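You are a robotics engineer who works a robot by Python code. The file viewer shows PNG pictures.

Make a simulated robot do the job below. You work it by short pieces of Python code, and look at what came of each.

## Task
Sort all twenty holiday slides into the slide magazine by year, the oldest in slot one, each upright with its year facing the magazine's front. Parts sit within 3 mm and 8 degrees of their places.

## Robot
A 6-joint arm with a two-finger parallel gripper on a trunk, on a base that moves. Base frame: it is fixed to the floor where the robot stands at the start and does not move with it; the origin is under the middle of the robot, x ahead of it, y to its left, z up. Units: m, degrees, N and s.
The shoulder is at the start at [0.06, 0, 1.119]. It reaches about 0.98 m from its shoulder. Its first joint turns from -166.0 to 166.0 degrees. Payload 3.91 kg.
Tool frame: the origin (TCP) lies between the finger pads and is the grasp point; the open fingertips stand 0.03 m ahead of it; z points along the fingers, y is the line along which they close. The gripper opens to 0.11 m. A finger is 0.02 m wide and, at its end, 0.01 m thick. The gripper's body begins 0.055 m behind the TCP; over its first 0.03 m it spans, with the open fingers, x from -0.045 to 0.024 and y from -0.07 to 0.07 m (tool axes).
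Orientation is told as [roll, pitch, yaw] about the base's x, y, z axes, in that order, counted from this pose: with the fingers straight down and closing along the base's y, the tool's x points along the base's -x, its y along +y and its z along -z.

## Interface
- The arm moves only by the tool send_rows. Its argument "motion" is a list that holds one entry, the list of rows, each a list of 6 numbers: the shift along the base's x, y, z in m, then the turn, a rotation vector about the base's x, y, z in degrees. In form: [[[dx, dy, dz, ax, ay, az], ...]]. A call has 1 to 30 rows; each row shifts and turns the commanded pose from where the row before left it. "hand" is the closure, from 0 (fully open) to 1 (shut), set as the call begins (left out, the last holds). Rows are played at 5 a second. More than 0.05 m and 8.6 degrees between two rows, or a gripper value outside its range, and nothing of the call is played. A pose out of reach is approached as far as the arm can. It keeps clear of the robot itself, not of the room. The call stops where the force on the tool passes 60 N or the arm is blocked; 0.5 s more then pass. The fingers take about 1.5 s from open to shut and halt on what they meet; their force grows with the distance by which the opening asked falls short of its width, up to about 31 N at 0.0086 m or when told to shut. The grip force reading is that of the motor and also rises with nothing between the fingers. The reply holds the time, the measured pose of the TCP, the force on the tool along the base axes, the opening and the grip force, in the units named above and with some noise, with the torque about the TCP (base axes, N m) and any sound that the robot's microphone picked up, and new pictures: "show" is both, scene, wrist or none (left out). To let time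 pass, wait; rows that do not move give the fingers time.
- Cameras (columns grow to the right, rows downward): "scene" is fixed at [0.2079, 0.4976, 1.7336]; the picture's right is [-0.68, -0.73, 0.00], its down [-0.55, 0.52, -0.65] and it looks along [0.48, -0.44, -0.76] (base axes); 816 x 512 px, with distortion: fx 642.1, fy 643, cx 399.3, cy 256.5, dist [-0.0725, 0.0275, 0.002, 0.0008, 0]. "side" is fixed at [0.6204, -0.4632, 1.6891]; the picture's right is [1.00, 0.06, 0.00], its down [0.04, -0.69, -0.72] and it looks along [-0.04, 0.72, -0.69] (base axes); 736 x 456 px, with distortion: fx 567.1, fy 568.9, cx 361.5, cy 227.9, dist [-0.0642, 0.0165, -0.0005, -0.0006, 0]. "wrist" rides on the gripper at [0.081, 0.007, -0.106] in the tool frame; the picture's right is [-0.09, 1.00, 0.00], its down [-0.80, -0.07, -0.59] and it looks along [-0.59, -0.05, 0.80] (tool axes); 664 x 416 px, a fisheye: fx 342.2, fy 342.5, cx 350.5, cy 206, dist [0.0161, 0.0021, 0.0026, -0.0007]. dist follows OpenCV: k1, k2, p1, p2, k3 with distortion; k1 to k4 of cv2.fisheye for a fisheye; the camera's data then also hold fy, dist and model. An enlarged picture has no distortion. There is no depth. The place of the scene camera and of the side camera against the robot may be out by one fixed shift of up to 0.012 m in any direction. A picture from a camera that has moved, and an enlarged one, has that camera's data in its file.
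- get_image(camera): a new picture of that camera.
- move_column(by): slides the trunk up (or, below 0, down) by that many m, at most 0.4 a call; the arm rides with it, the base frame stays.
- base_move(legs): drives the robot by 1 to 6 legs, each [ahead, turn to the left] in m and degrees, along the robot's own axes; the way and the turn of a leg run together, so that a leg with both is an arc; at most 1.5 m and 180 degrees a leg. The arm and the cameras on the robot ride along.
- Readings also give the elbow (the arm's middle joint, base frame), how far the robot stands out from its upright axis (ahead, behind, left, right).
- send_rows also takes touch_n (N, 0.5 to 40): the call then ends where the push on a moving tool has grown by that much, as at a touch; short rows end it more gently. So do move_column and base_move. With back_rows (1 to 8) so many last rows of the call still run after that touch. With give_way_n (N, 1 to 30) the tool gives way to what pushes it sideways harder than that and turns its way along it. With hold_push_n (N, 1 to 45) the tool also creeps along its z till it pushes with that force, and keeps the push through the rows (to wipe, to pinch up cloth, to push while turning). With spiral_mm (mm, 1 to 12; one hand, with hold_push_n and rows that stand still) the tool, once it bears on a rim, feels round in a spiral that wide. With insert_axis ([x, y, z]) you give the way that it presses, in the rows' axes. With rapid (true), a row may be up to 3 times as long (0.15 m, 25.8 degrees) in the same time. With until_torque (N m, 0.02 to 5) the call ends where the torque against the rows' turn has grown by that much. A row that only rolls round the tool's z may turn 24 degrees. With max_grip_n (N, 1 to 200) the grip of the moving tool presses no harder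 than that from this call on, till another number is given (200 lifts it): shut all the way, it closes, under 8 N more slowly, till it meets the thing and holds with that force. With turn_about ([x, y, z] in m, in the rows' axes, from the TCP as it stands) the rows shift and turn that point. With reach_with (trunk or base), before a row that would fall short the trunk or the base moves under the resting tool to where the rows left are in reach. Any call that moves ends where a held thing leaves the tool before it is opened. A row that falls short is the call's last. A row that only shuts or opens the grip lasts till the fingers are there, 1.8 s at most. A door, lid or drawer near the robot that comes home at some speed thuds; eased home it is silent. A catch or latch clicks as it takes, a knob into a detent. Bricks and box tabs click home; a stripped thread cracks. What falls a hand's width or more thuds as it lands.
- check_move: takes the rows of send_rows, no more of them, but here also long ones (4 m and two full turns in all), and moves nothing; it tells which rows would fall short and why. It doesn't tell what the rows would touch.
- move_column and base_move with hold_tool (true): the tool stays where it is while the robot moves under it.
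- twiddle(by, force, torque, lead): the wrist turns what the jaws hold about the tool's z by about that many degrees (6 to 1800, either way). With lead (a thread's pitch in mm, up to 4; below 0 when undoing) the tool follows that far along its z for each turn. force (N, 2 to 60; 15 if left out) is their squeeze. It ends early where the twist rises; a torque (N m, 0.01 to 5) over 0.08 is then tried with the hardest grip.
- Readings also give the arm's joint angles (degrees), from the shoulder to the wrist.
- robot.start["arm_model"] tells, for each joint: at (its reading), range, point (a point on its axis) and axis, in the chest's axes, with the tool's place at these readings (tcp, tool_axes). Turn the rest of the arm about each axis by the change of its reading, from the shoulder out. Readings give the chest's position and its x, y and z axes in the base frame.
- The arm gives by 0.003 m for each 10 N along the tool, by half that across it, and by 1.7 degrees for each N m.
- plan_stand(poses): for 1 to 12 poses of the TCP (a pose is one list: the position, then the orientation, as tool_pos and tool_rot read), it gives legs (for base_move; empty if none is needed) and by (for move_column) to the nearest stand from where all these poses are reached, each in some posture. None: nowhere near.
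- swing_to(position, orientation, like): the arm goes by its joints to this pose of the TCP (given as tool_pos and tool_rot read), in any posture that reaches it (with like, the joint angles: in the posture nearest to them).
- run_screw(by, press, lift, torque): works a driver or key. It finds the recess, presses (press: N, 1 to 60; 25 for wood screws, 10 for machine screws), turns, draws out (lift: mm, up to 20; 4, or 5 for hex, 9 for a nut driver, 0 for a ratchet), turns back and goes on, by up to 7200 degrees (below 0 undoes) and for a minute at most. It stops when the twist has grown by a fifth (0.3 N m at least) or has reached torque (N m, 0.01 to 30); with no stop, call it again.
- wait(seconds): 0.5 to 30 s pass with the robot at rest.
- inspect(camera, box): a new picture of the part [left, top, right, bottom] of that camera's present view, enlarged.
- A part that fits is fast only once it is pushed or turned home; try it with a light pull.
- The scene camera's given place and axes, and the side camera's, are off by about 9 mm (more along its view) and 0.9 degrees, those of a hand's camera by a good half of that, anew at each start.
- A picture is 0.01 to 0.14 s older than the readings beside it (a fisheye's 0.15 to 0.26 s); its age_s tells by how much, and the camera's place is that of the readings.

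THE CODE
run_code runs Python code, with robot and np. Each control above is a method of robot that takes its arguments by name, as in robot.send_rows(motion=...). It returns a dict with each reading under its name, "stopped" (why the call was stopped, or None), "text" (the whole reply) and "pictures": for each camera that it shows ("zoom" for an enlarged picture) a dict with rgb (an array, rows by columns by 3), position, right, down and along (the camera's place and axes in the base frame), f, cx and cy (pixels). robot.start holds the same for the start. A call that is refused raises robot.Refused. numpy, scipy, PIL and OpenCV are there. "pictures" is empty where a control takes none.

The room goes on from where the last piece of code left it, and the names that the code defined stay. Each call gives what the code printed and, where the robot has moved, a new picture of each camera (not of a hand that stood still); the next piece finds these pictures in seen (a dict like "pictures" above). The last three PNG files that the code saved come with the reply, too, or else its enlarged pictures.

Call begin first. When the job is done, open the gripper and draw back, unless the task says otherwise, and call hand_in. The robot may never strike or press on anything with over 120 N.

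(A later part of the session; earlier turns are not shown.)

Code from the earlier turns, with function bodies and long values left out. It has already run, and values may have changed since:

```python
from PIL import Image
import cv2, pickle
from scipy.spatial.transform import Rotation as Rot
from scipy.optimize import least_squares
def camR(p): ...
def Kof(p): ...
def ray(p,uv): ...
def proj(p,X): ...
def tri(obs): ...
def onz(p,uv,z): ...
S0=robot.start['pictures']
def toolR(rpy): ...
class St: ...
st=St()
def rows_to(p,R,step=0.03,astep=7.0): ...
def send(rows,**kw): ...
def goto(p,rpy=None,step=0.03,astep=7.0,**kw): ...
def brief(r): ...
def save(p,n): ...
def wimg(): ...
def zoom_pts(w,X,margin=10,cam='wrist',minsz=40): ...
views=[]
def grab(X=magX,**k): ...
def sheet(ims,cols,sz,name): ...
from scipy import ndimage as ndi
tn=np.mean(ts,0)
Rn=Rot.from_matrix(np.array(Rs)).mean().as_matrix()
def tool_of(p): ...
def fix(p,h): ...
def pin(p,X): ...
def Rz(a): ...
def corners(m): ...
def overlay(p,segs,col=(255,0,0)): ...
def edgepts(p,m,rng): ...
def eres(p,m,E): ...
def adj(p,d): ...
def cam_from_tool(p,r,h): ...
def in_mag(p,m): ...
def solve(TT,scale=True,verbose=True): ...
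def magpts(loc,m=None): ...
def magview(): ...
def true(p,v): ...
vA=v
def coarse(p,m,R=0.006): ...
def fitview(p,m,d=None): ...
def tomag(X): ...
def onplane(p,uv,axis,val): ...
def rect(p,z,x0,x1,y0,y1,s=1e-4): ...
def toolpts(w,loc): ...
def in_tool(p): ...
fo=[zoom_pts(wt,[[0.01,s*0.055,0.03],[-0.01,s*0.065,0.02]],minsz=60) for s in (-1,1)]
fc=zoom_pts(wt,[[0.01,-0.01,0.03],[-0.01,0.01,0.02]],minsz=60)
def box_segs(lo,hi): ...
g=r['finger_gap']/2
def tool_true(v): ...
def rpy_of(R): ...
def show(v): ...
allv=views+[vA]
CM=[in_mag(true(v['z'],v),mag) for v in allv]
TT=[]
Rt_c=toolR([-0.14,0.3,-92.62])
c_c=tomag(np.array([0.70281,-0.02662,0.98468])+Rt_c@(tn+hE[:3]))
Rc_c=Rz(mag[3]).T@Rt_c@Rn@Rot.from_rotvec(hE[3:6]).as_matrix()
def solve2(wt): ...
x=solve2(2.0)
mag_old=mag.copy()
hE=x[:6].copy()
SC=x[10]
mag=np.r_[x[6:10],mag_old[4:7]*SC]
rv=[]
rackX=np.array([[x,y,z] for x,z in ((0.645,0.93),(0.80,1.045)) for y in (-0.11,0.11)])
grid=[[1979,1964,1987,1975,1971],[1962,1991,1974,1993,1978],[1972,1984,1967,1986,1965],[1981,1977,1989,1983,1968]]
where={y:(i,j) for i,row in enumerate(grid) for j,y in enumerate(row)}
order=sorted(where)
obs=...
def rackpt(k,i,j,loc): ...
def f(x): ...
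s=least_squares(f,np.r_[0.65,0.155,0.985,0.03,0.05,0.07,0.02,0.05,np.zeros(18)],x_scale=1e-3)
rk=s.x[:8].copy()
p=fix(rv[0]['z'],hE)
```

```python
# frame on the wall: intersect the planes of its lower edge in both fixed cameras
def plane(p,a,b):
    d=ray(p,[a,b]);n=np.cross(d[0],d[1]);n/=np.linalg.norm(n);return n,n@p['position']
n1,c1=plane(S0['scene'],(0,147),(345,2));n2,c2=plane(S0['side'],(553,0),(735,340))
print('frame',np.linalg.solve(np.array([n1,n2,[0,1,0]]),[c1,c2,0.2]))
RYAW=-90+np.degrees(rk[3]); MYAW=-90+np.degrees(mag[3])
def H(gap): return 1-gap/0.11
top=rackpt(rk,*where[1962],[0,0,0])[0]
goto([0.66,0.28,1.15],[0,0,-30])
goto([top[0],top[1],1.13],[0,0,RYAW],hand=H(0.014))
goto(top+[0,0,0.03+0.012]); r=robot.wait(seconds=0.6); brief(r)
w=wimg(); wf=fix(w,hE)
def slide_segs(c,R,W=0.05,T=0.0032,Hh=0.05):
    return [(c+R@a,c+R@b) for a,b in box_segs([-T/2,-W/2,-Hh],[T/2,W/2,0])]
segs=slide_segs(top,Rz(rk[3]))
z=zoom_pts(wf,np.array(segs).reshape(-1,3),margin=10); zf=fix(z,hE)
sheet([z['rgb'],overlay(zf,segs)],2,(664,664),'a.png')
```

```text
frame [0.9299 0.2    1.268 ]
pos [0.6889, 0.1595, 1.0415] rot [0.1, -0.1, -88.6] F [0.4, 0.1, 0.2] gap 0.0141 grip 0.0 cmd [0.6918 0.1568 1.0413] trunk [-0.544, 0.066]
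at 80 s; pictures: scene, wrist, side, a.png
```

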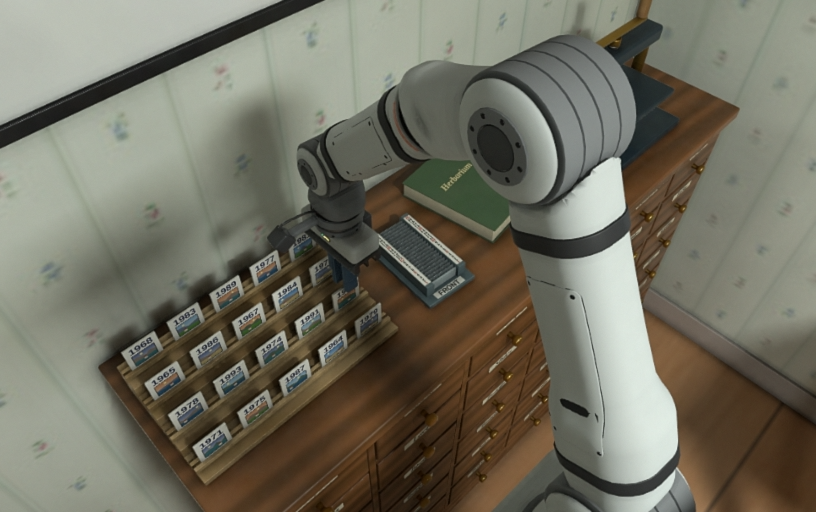

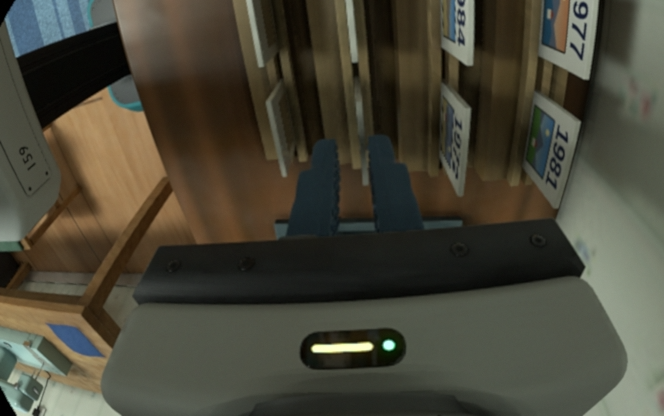

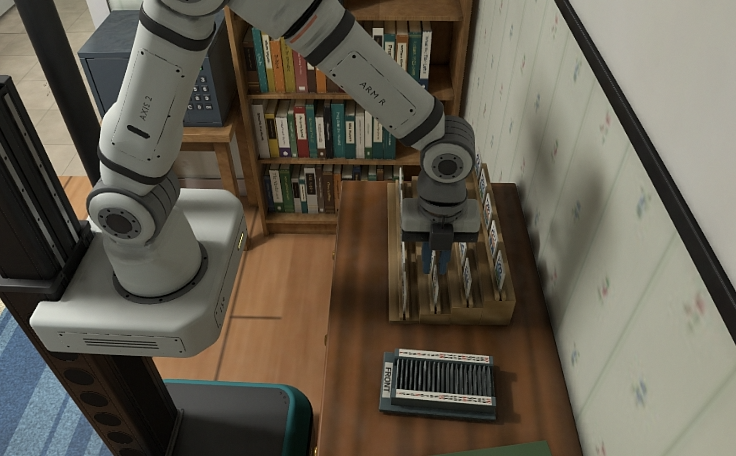

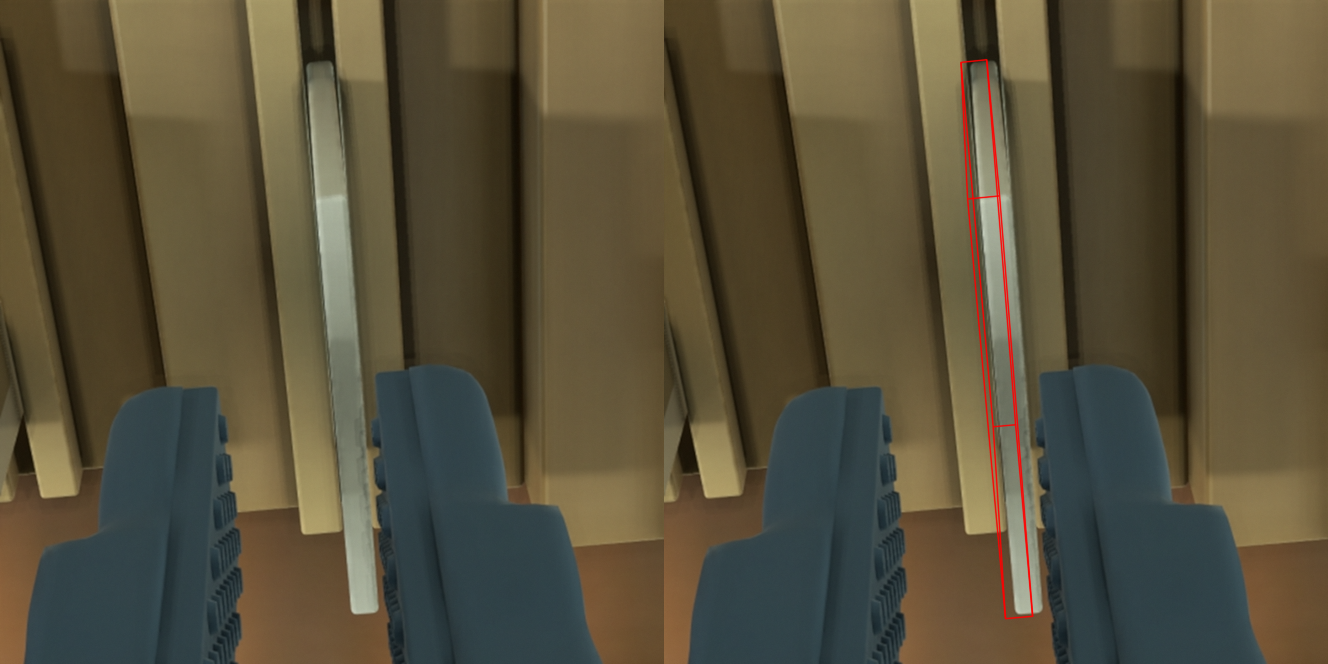

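```python
def sync():
    r=robot.wait(seconds=0.5); w=wimg(); t,Rt=tool_of(w); st.p=(t+np.array(r['tool_pos']))/2; st.R=Rt; return r,w
def rect_tool(p,z,x0,x1,y0,y1,s=5e-5):
    xs=np.arange(x0,x1,s); ys=np.arange(y0,y1,s); X,Y=np.meshgrid(xs,ys)
    u=pin(in_tool(p),np.c_[X.ravel(),Y.ravel(),np.full(X.size,z)])
    return cv2.remap(p['rgb'],u[:,0].reshape(X.shape).astype(np.float32),u[:,1].reshape(X.shape).astype(np.float32),cv2.INTER_LINEAR),xs,ys
def peak(pr,xs,lo,hi,sign,sig=2.0):
    d=sign*ndi.gaussian_filter1d(pr,sig,order=1); m=(xs>=lo)&(xs<=hi); i=np.argmax(np.where(m,d,-1e9))
    a=max(0,i-4);b=min(len(d),i+5); ww=np.maximum(d[a:b]-0.5*d[i],0)
    return float(ww@xs[a:b]/max(ww.sum(),1e-9)),float(d[i])
CT=tn+hE[:3]; TH=0.0030; SW=0.0498
def slide_zoom(ztop):
    wt=in_tool(wimg())
    return zoom_pts(wt,[[-0.029,-0.004,ztop],[-0.029,0.004,ztop],[0.029,0.004,ztop+0.05],[0.029,-0.004,ztop+0.05]],margin=4)
def meas_slide(z,ztop,yr=0.0055):
    im,xs,ys=rect_tool(z,ztop,-0.034,0.048,-0.009,0.009)
    g=np.log(im.min(2).astype(float)+15)
    # bar of the slide's thickness
    pr=g[:,(xs>-0.021)&(xs<0.022)].mean(1); n=int(TH/5e-5)
    sm=ndi.uniform_filter1d(pr,n); yc=ys[np.argmax(np.where(np.abs(ys)<yr,sm,-9))]
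    ye=[]
    for a,b in ((-0.022,-0.013),(0.013,0.022)):
        pr=g[:,(xs>a)&(xs<b)].mean(1); ye.append((peak(pr,ys,yc-0.0027,yc-0.0005,1)[0],peak(pr,ys,yc+0.0005,yc+0.003,-1)[0]))
    y0=(ye[0][0]+ye[1][0])/2
    pr=g[(ys>y0+0.0008)&(ys<y0+0.0022)].mean(0)
    xf,sf=peak(pr,xs,-0.031,-0.019,1)
    xn,sn=peak(pr,xs,xf+0.048,xf+0.0515,-1); xn2,sn2=peak(pr,xs,xf+0.048,xf+0.0515,1)
    if sn2>sn: xn,sn=xn2,-sn2
    xbe=CT[0]+(xf+SW-CT[0])*(ztop-CT[2])/(ztop+SW-CT[2])
    yb=CT[1]+(y0+TH/2-CT[1])*(ztop-CT[2])/(ztop+SW-CT[2])
    pr=g[(ys>yb-0.0006)&(ys<yb+0.0006)].mean(0)
    xb,sb=peak(pr,xs,xbe-0.002,xbe+0.002,-1)
    pr=g[:,(xs>xb-0.003)&(xs<xb-0.001)].mean(1); k=(ztop-CT[2])/(ztop+SW-CT[2])
    ybl=peak(pr,ys,yb-0.0022,yb-0.0003,1)[0]; ybr=peak(pr,ys,yb+0.0003,yb+0.0022,-1)[0]
    # side face 2 mm (rectified) above the bottom
    kk=(xb-0.002-CT[0])/(xn-CT[0])
    o=dict(y=y0+TH/2,x=xf+SW/2,yaw=np.degrees((ye[1][0]-ye[0][0])/0.035),w=[e[1]-e[0] for e in ye],xf=xf,xn=xn,xb=xb,xbe=xbe,s=(sf,sn,sb),yb=CT[1]+((ybl+ybr)/2-CT[1])/kk,tb=(ybr-ybl)/kk,ztop=ztop)
    im=im.copy()
    for xx in (xf,xn,xb): cv2.line(im,(int((xx-xs[0])/5e-5),0),(int((xx-xs[0])/5e-5),110),(255,0,0),2)
    for yy in (y0,y0+TH): cv2.line(im,(0,int((yy-ys[0])/5e-5)),(130,int((yy-ys[0])/5e-5)),(255,0,0),2)
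    o['im']=im
    return o
def ps(o): print('x %.2f y %.2f yaw %.2f len %.2f xb-xbe %.2f yb %.2f tb %.2f w %s s %s'%(o['x']*1e3,o['y']*1e3,o['yaw'],(o['xn']-o['xf'])*1e3,(o['xb']-o['xbe'])*1e3,o['yb']*1e3,o['tb']*1e3,np.round(np.array(o['w'])*1e3,2),np.round(o['s'],3)))
r,w=sync()
ims=[]
for it in range(3):
    ztop=st.p[2]-top[2]; z=slide_zoom(ztop); o=meas_slide(z,ztop); ps(o); ims.append(o['im'])
    if it<2:
        goto(st.p+st.R@[o['x'],o['y'],0],[0,0,RYAW]); r=robot.wait(seconds=0.6); brief(r)
Image.fromarray(np.vstack(ims)).save('a.png')
```

```text
x -1.71 y 4.79 yaw -0.43 len 49.73 xb-xbe -0.21 yb 4.68 tb 3.19 w [3.28 3.3 ] s [0.121 0.027 0.126]
pos [0.694, 0.1565, 1.0411] rot [0.2, -0.1, -88.0] F [0.9, -0.1, -0.5] gap 0.0141 grip 0.0 cmd [0.6931 0.1574 1.0414] trunk [-0.544, 0.066]
x 0.76 y -0.15 yaw 0.11 len 49.76 xb-xbe -0.13 yb -0.20 tb 3.88 w [3.34 3.8 ] s [0.118 0.023 0.132]
pos [0.694, 0.1565, 1.0411] rot [0.2, -0.1, -88.0] F [0.5, -0.1, -0.6] gap 0.0141 grip 0.0 cmd [0.693  0.1582 1.0414] trunk [-0.544, 0.066]
x 0.78 y -0.14 yaw 0.10 len 49.76 xb-xbe -0.14 yb -0.20 tb 3.88 w [3.34 3.79] s [0.115 0.023 0.132]
at 83 s; pictures: scene, wrist, side, a.png
```

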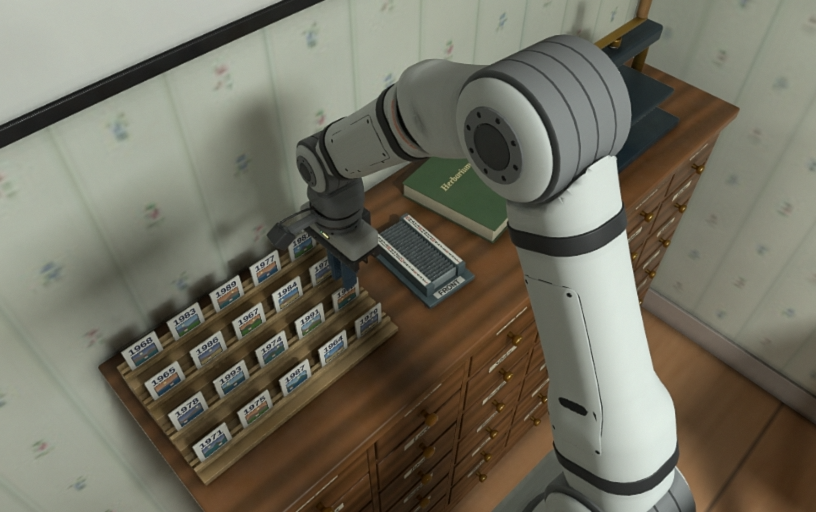

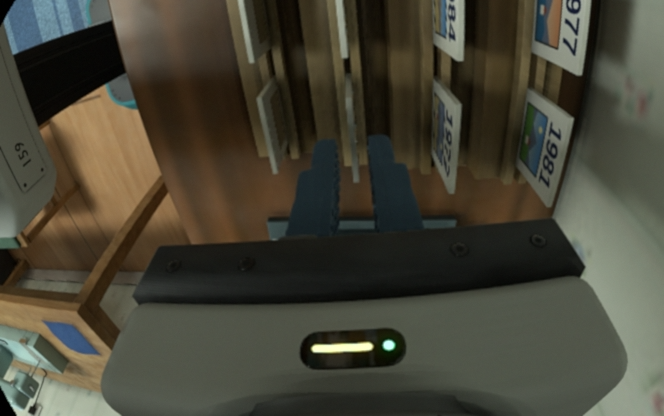

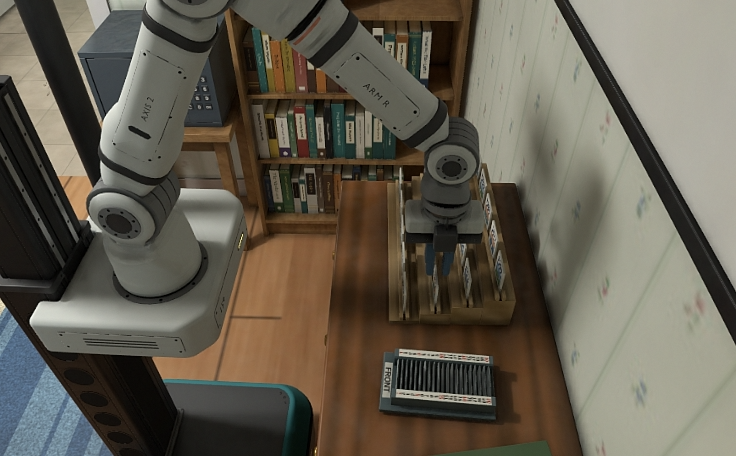

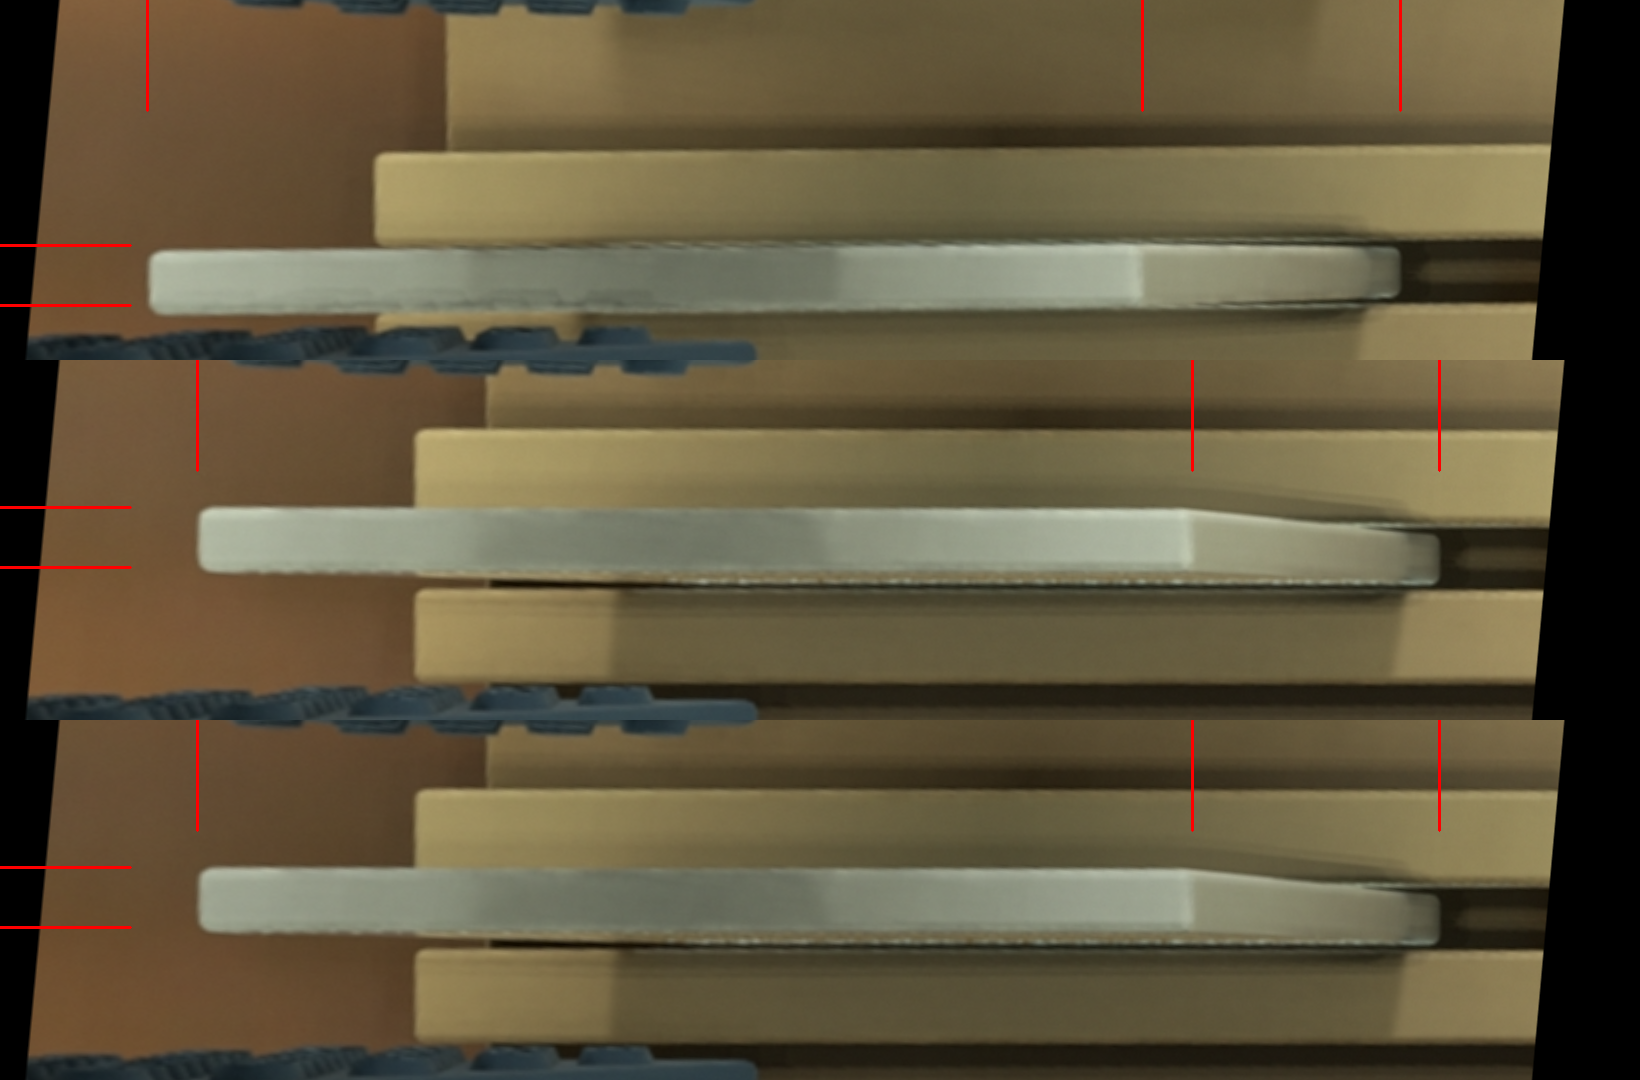

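```python
TH=0.0032
p0=st.p.copy(); log=[]
for ax in (1,0):
    for s_ in [1]*5+[-1]*10+[1]*5:
        d=np.zeros(3); d[ax]=s_*0.0004
        r=send([list(d)+[0,0,0],[0]*6,[0]*6]); ztop=p0[2]-top[2]; o=meas_slide(slide_zoom(ztop),ztop)
        print(ax,((st.p-p0)*1000).round(1)[:2],'true dx %.2f dy %.2f'%(-o['y']*1e3,-o['x']*1e3),'read',((np.array(r['tool_pos'])-p0)*1000).round(1),r['joint angles'])
```

```text
1 [0.  0.4] true dx 0.08 dy 0.85 read [1.3 0.8 1. ] [4.0, 21.7, 0.0, 112.2, -0.1, 45.9, 84.6]
1 [0.  0.8] true dx -0.28 dy 1.18 read [1.5 0.8 0.7] [4.0, 21.8, 0.0, 112.2, -0.1, 45.9, 84.6]
1 [0.  1.2] true dx -0.95 dy 2.13 read [ 1.4 -1.1 -1. ] [3.9, 21.7, 0.0, 112.4, -0.1, 45.8, 84.7]
1 [0.  1.6] true dx -0.82 dy 2.04 read [ 1.4 -1.1 -0.9] [3.9, 21.7, 0.0, 112.4, -0.1, 45.8, 84.7]
1 [0. 2.] true dx -0.16 dy 2.60 read [ 1.6  1.7 -1. ] [3.8, 21.8, 0.0, 112.2, -0.1, 45.9, 84.8]
1 [0.  1.6] true dx -0.63 dy 2.35 read [ 0.4  0.7 -1.4] [3.9, 21.8, 0.0, 112.3, -0.1, 45.8, 84.7]
1 [0.  1.2] true dx -0.52 dy 2.32 read [ 0.4  0.7 -1.3] [3.9, 21.8, 0.0, 112.3, -0.1, 45.8, 84.7]
1 [0.  0.8] true dx 0.15 dy 1.45 read [1.9 0.2 0.3] [4.0, 21.8, 0.0, 112.1, -0.1, 46.0, 84.6]
1 [0.  0.4] true dx 0.30 dy 1.15 read [1.7 0.2 0.2] [4.0, 21.8, 0.0, 112.1, -0.1, 46.0, 84.6]
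1 [0. 0.] true dx 0.36 dy 0.87 read [ 2.1 -0.3  0.4] [4.0, 21.8, 0.0, 112.0, -0.1, 46.1, 84.6]
1 [ 0.  -0.4] true dx 0.46 dy 0.63 read [ 3.3 -0.3  0.6] [4.1, 21.9, 0.0, 111.9, -0.1, 46.1, 84.5]
1 [ 0.  -0.8] true dx -0.11 dy -1.21 read [ 1.5 -1.8 -0.7] [4.2, 21.8, 0.0, 112.1, -0.1, 46.0, 84.3]
1 [ 0.  -1.2] true dx 0.78 dy -1.68 read [ 2.4 -2.2 -0.6] [4.3, 21.9, 0.0, 111.9, -0.1, 46.1, 84.3]
1 [ 0.  -1.6] true dx 0.25 dy -2.31 read [ 1.5 -3.3  0.1] [4.4, 21.9, 0.0, 112.1, -0.1, 46.0, 84.2]
1 [ 0. -2.] true dx 0.34 dy -2.32 read [ 1.6 -3.3  0.1] [4.4, 21.9, 0.0, 112.0, -0.1, 46.0, 84.2]
1 [ 0.  -1.6] true dx -0.34 dy -2.08 read [ 1.7 -1.8  0.6] [4.3, 21.7, 0.0, 112.1, -0.1, 46.0, 84.3]
1 [ 0.  -1.2] true dx -0.25 dy -2.09 read [ 1.7 -1.8  0.6] [4.3, 21.7, 0.0, 112.1, -0.1, 46.1, 84.3]
1 [ 0.  -0.8] true dx -0.04 dy -1.27 read [ 2.  -2.4 -0.2] [4.3, 21.9, 0.0, 112.2, -0.1, 45.9, 84.3]
1 [ 0.  -0.4] true dx 0.05 dy -0.32 read [ 1.1 -1.1 -1.1] [4.1, 21.8, 0.0, 112.1, -0.1, 46.0, 84.5]
1 [0. 0.] true dx -0.59 dy 0.54 read [-0.3  0.1 -1.2] [4.1, 21.7, 0.0, 112.3, -0.1, 45.9, 84.5]
0 [0.4 0. ] true dx 0.46 dy 1.35 read [ 1.6 -0.1 -0.8] [4.0, 21.9, 0.0, 112.1, -0.1, 45.9, 84.6]
0 [0.8 0. ] true dx 1.33 dy 0.71 read [ 3.  -0.7 -0.9] [4.1, 22.0, 0.0, 111.9, -0.1, 46.0, 84.5]
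0 [1.2 0. ] true dx 1.20 dy 0.77 read [ 3.  -0.6 -0.9] [4.0, 22.0, 0.0, 112.0, -0.1, 46.0, 84.6]
0 [1.6 0. ] true dx 2.20 dy 0.19 read [ 3.1 -0.5 -0.2] [4.1, 22.1, 0.0, 111.8, -0.1, 46.0, 84.5]
0 [2. 0.] true dx 2.07 dy 0.22 read [ 3.1 -0.5 -0.2] [4.1, 22.1, 0.0, 111.8, -0.1, 46.0, 84.5]
0 [1.6 0. ] true dx 1.41 dy 0.44 read [ 2.5 -0.7  0.3] [4.0, 22.0, 0.0, 111.9, -0.1, 46.1, 84.6]
0 [1.2 0. ] true dx 1.48 dy 0.41 read [ 2.5 -0.7  0.4] [4.0, 22.0, 0.0, 111.9, -0.1, 46.1, 84.6]
0 [0.8 0. ] true dx 0.86 dy -0.81 read [ 2.  -0.8 -0.2] [4.1, 21.8, 0.0, 111.9, -0.1, 46.2, 84.5]
0 [0.4 0. ] true dx 0.91 dy -0.75 read [ 2.  -0.8 -0.2] [4.1, 21.8, 0.0, 111.9, -0.1, 46.2, 84.5]
0 [0. 0.] true dx 0.91 dy -0.75 read [ 2.  -0.8 -0.2] [4.1, 21.8, 0.0, 111.9, -0.1, 46.2, 84.5]
0 [-0.4  0. ] true dx 0.29 dy 0.18 read [ 1.5  0.4 -0.4] [4.1, 21.8, 0.0, 112.1, -0.1, 46.1, 84.6]
0 [-0.8  0. ] true dx -1.14 dy 0.32 read [1.  0.6 0.5] [4.1, 21.7, 0.0, 112.3, -0.1, 46.0, 84.5]
0 [-1.2  0. ] true dx -1.62 dy -0.24 read [-1.  -0.4  0.2] [4.2, 21.6, 0.0, 112.4, -0.1, 45.9, 84.4]
0 [-1.6  0. ] true dx -2.26 dy 0.61 read [-2.  -0.2 -0.2] [4.1, 21.6, 0.0, 112.6, -0.1, 45.8, 84.5]
0 [-2.  0.] true dx -2.14 dy 0.56 read [-1.9 -0.2 -0.2] [4.1, 21.6, 0.0, 112.6, -0.1, 45.8, 84.5]
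0 [-1.6  0. ] true dx -2.15 dy 0.56 read [-1.9 -0.2 -0.2] [4.1, 21.6, 0.0, 112.6, -0.1, 45.8, 84.5]
0 [-1.2  0. ] true dx -2.15 dy 0.56 read [-1.9 -0.2 -0.2] [4.1, 21.6, 0.0, 112.6, -0.1, 45.8, 84.5]
0 [-0.8  0. ] true dx -1.21 dy 1.43 read [-0.1 -0.6 -0.8] [4.0, 21.7, 0.0, 112.4, -0.1, 45.8, 84.6]
0 [-0.4  0. ] true dx -1.32 dy 1.41 read [-0.1 -0.6 -0.8] [4.0, 21.7, 0.0, 112.4, -0.1, 45.8, 84.6]
0 [0. 0.] true dx -1.18 dy 0.91 read [0.2 0.7 0.4] [4.0, 21.6, 0.0, 112.4, -0.1, 45.9, 84.6]
at 111 s; pictures: scene, wrist, side, 276_zoom.png, 279_zoom.png, 282_zoom.png
```

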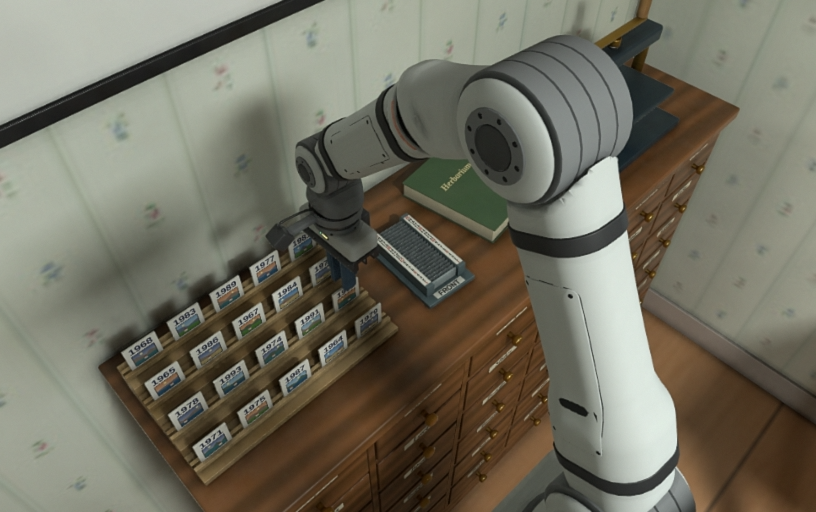

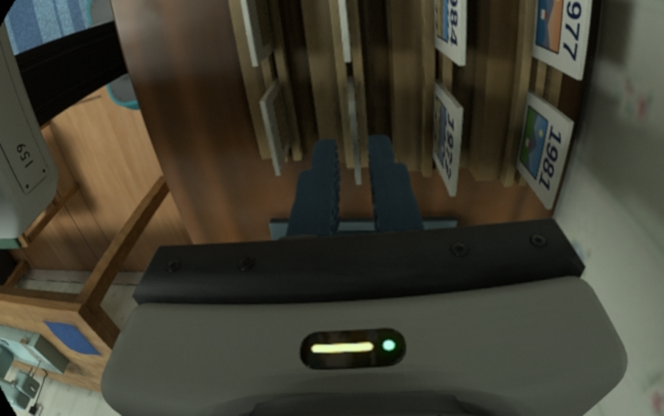

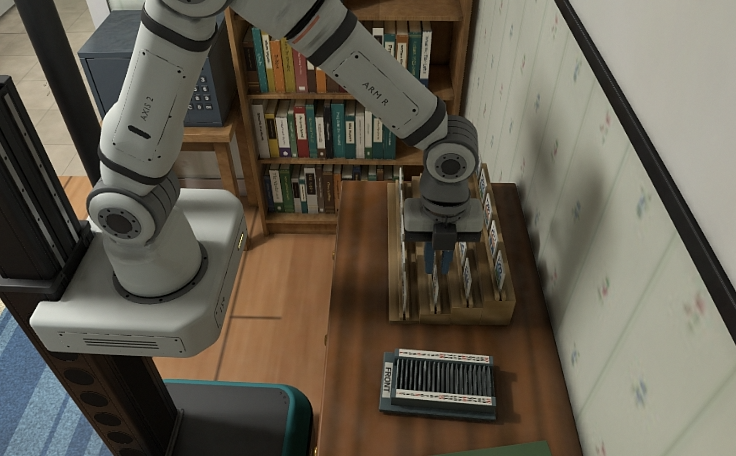

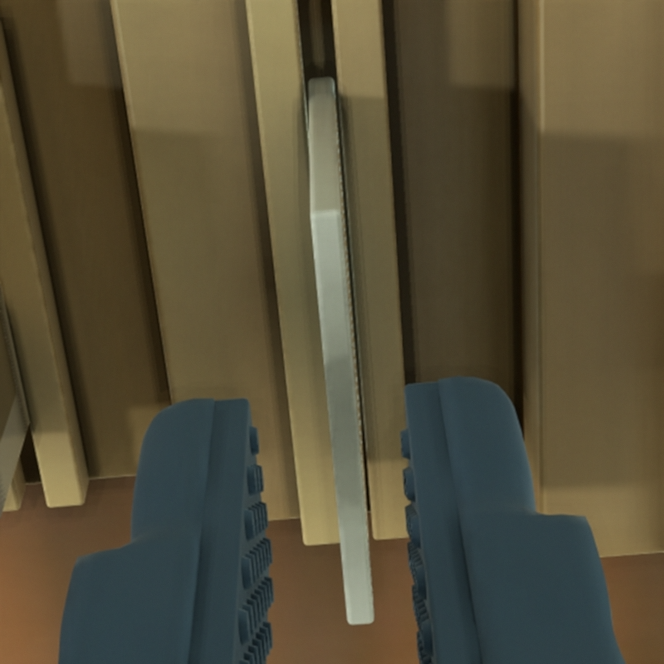

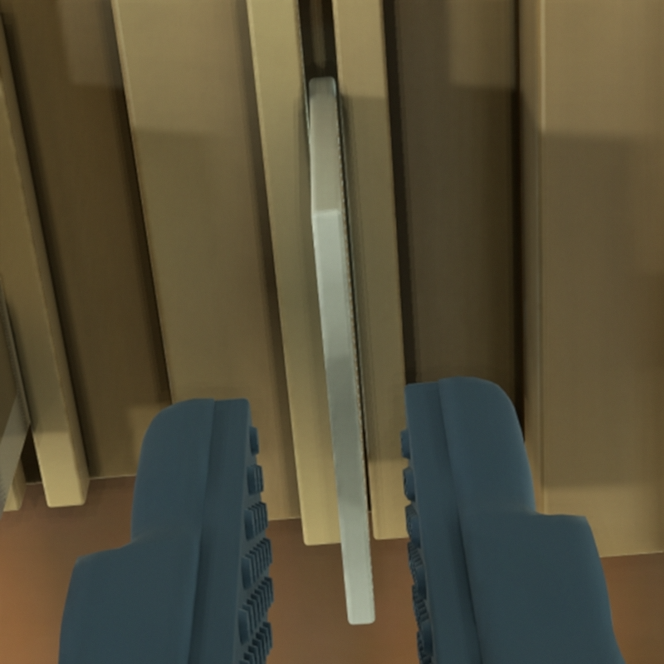

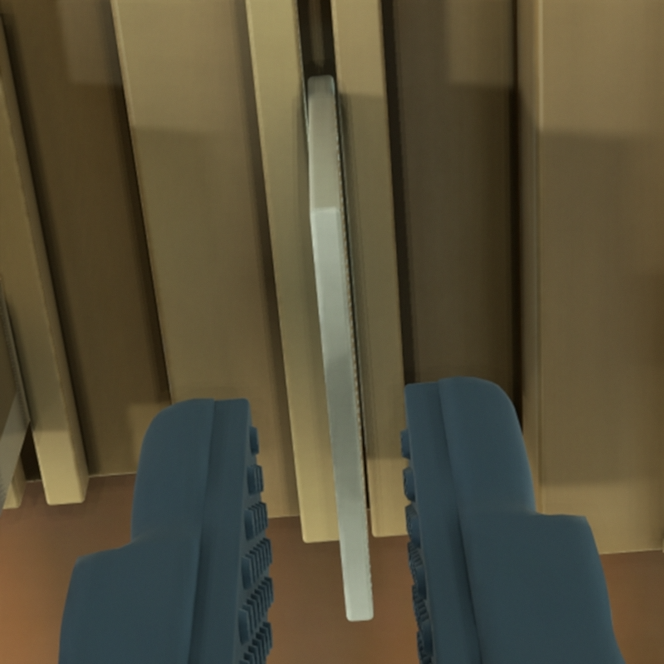

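```python
def send(rows,**kw):
    r=robot.send_rows(motion=[rows],**kw); st.last=r
    if r['stopped']:
        print('STOPPED:',r['stopped'])
        tot=np.sum(rows,0)[:3]; L=np.linalg.norm(tot)
        if L>0 and np.allclose(np.array(rows)[:,3:],0,atol=0.05):
            u=tot/L; st.p=st.p+u*float(np.clip((np.array(r['tool_pos'])-st.p)@u,0,L))
        else: st.p=np.array(r['tool_pos']); st.R=toolR(r['tool_rot'])
    else:
        for q in rows:
            st.p=st.p+np.array(q[:3]); st.R=Rot.from_rotvec(q[3:],degrees=True).as_matrix()@st.R
    return r
Z6=[0.]*6
goto([p0[0]+0.0001,p0[1]-0.0004,top[2]+0.022],step=0.005,touch_n=4); r=robot.wait(seconds=0.5); brief(r)
o1=meas_slide(slide_zoom(0.022),0.022);ps(o1)
r=send([Z6]*3,hand=1.0,max_grip_n=15); r=robot.wait(seconds=0.8); brief(r)
o2=meas_slide(slide_zoom(0.022),0.022,yr=0.001);ps(o2)
r=goto(st.p+[0,0,0.02],step=0.005); r=robot.wait(seconds=0.5); brief(r)
z=slide_zoom(0.022);o3=meas_slide(z,0.022,yr=0.001);ps(o3)
Image.fromarray(np.vstack([o1['im'],o2['im'],o3['im']])).save('a.png')
save(zoom_pts(seen['scene'],[top+[0,0,-0.01]],cam='scene',minsz=85),'b.png')
```

```text
pos [0.6963, 0.1578, 1.0221] rot [0.2, -0.1, -88.0] F [-0.4, 0.2, 1.1] gap 0.0141 grip 0.0 cmd [0.6931 0.1578 1.0213] trunk [-0.544, 0.066]
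x 0.37 y -1.30 yaw 0.10 len 49.41 xb-xbe -0.52 yb -1.43 tb 3.89 w [3.29 4.16] s [0.116 0.024 0.126]
pos [0.6954, 0.1577, 1.0218] rot [0.1, -0.1, -88.0] F [-0.6, -0.3, 0.5] gap 0.0023 grip 16.9 cmd [0.6931 0.1578 1.0213] trunk [-0.544, 0.066]
x 0.11 y 0.07 yaw 0.14 len 49.57 xb-xbe -0.40 yb -0.49 tb 3.21 w [1.99 3.18] s [0.067 0.026 0.138]
pos [0.6952, 0.1568, 1.041] rot [0.1, -0.1, -88.0] F [-0.2, 0.0, -1.3] gap 0.0023 grip 15.7 cmd [0.6931 0.1578 1.0413] trunk [-0.544, 0.066]
x 0.11 y 0.06 yaw 0.19 len 49.55 xb-xbe -0.34 yb -0.53 tb 3.49 w [2.15 3.31] s [0.063 0.02  0.213]
at 117 s; pictures: scene, wrist, side, a.png, b.png
```

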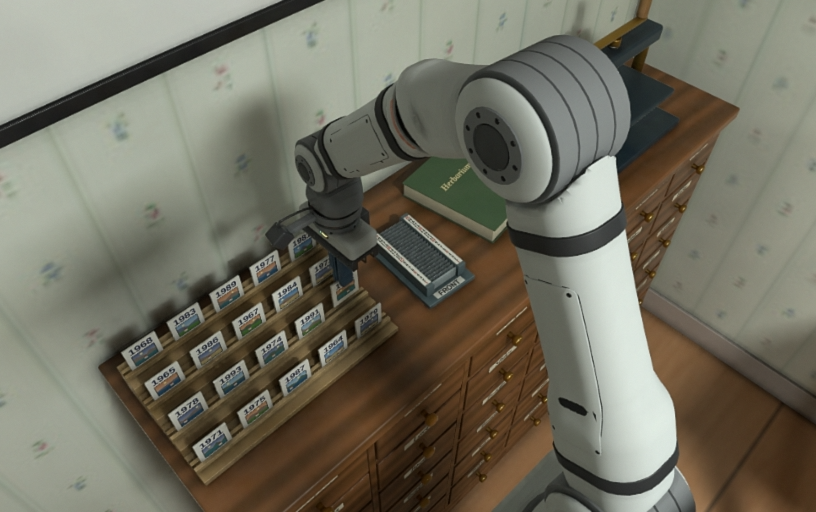

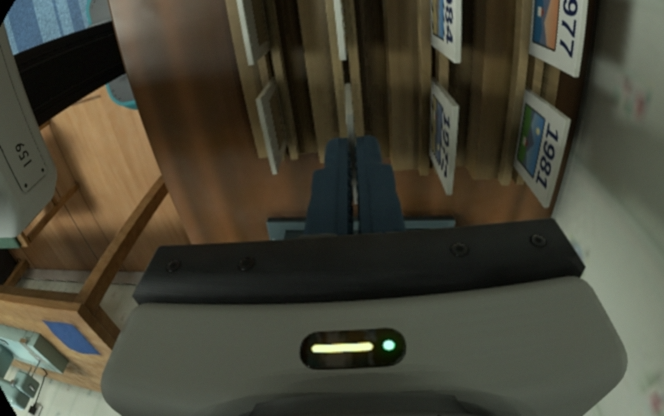

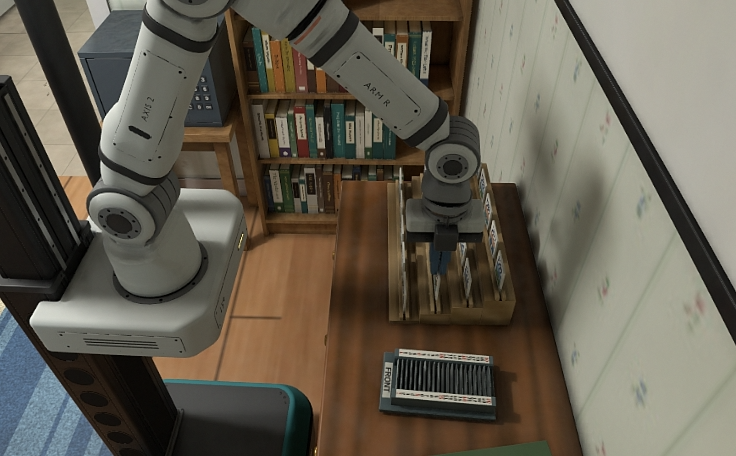

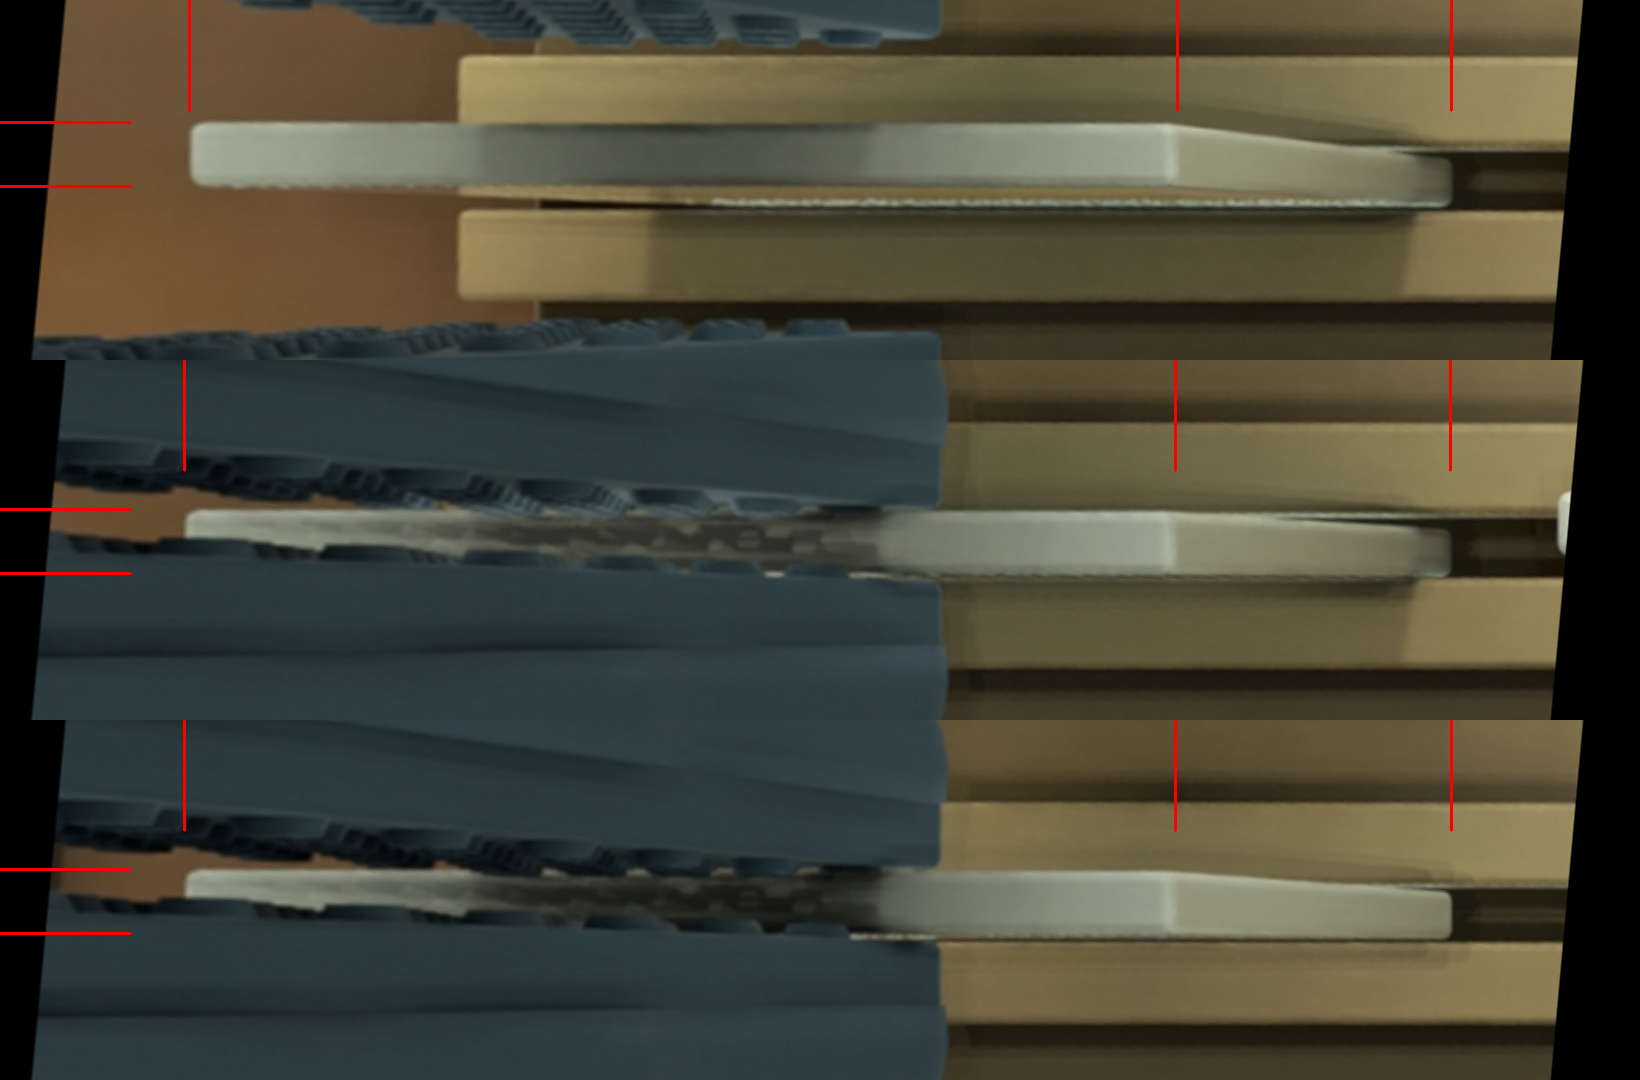

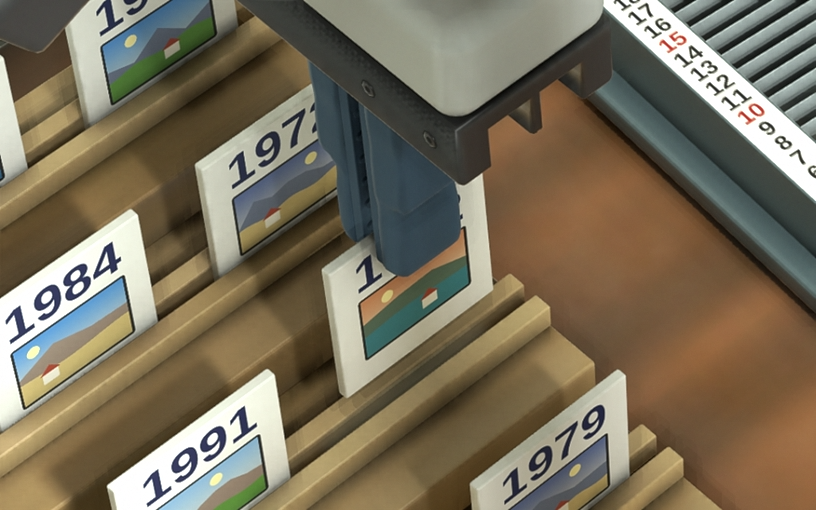

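```python
def inhand(o):
    z0=o['ztop']-CT[2]; L=o['xn']-o['xf']; k=np.clip(SW/L,0.985,1.015); zt=z0*k
    xn=CT[0]+(o['xn']-CT[0])*k; xb=CT[0]+(o['xb']-CT[0])*(zt+SW)/z0
    return np.array([xb-SW/2+0.0001,o['yb'],zt+CT[2]+0.05]),np.degrees((xb-xn)/SW),np.degrees((o['yb']-o['y'])/SW)
def coarse_near(p,m,R=0.005):
    g=ndi.gaussian_filter(np.log(p['rgb'][...,0].astype(float)+10),0.8)
    L,a,b=m[4:7]; e=0.0007
    def sc(I,O,dx,dy):
        ui=pin(p,magpts(I,m)+[dx,dy,0]);uo=pin(p,magpts(O,m)+[dx,dy,0])
        s=ndi.map_coordinates(g,[ui[:,1],ui[:,0]],order=1,mode='nearest')-ndi.map_coordinates(g,[uo[:,1],uo[:,0]],order=1,mode='nearest')
        return np.clip(s,-0.2,0.5).mean()
    I1=[];O1=[];I2=[];O2=[]
    for x in np.linspace(-L*.9,L*.9,30):
        I1+=[[x,a+e,0],[x,b-e,0]];O1+=[[x,a-e,0],[x,b+e,0]]
    for y in np.r_[a+.001,a+.002,a+.003,(a+b)/2,b-.003,b-.002,b-.001]:
        I2+=[[-L+e,y,0],[L-e,y,0]];O2+=[[-L-e*2,y,0],[L+e*2,y,0]]
    k=np.arange(-R,R+1e-5,0.00025)
    def best(s): s=np.array(s); return k[s>s.max()-0.02].mean()
    dy=best([sc(I1,O1,0,y) for y in k]); dx=best([sc(I2,O2,x,dy) for x in k])
    return np.array([-dx,-dy,0,0,0,0.])
def fit_near(p,m):
    d=coarse_near(p,m)
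    for rng in (7,4,3):
        E=edgepts(adj(p,d),m,rng); E=E[E[:,0]<4]
        d=least_squares(lambda d:np.r_[eres(adj(p,d),m,E),d[3:]*[1000,400,100]],d,loss='soft_l1',f_scale=0.2,x_scale=1e-3).x
    e=eres(adj(p,d),m,E); ok=np.abs(e)<0.6
    return d,E[ok],e
for v in views[:5]+[vA]:
    d1,_,_=fitview(fix(v['z'],hE),mag); d2,E,e=fit_near(fix(v['z'],hE),mag)
    a=tool_true(dict(w=v['w'],d=d1));b=tool_true(dict(w=v['w'],d=d2)); print(((a[0]+a[1]@[0,0,.072])-(b[0]+b[1]@[0,0,.072]))*1000,len(E))
def magview():
    r=robot.wait(seconds=0.6); w=wimg()
    z=zoom_pts(fix(w,hE),corners(mag),margin=10)
    d,E,e=fit_near(fix(z,hE),mag)
    ends=min((E[:,0]==1).sum(),(E[:,0]==3).sum())
    return dict(r=r,w=w,z=z,d=d,n=len(E),e=float(np.median(np.abs(e))),E=E,ends=int(ends))
def slotx(k): return (-0.0665+0.007*(k-1))*SC
FLOOR=-0.024*SC
goto([st.p[0],st.p[1],1.125])
o=meas_slide(slide_zoom(0.022),0.022,yr=0.001);ps(o); Bh,t1,t2=inhand(o); print(Bh*1000,t1,t2)
S=magpts([slotx(1),0,0])[0]
goto([S[0],S[1],1.125],[0,0,MYAW])
offs=[]
off=st.R@Bh
for h in (0.035,0.018,0.004):
    goto(S+[0,0,h]-off,step=0.015); v=magview(); t,Rt=tool_true(v); Bw=t+Rt@Bh
    offs.append(Bw-st.p); off=np.mean(offs,0)
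    print('bottom vs slot',((tomag(Bw)-[slotx(1),0,0])*1000).round(2),rpy_of(Rt).round(2),v['n'],v['ends'],round(v['e'],2),(offs[-1]*1000).round(2))
wt=true(v['w'],v)
save(zoom_pts(wt,magpts([[slotx(1),0.032,0],[slotx(1),-0.03,0]]),margin=5),'a.png')
save(zoom_pts(seen['scene'],[S+[0.0,0,0.0]],cam='scene',minsz=85),'b.png')
```

```text
[-0.0032 -0.0195 -0.0378] 62
[-0.0018  0.002   0.0672] 64
[-0.025  -0.0279 -0.1442] 64
[ 0.0289 -0.0112 -0.1208] 64
[-0.0332 -0.0496  0.0013] 63
[-0.0179  0.0003 -0.0356] 64
x 0.09 y -0.16 yaw 0.81 len 49.61 xb-xbe -0.35 yb -0.58 tb 3.99 w [4.84 3.32] s [0.1   0.013 0.067]
[-0.4397 -0.5808 72.5562] -0.2587432482054984 -0.4870468150711281
bottom vs slot [ 0.38  1.02 35.83] [ -0.37  -0.09 -92.56] 64 8 0.06 [ -0.18   0.59 -71.73]
bottom vs slot [ 1.02 -2.58 17.09] [ -0.29  -0.01 -92.55] 64 8 0.07 [  0.72  -2.04 -72.64]
bottom vs slot [-0.22 -1.28  3.65] [ -0.3   -0.06 -92.55] 64 8 0.07 [ -0.01  -2.   -72.53]
at 126 s; pictures: scene, wrist, side, a.png, b.png
```

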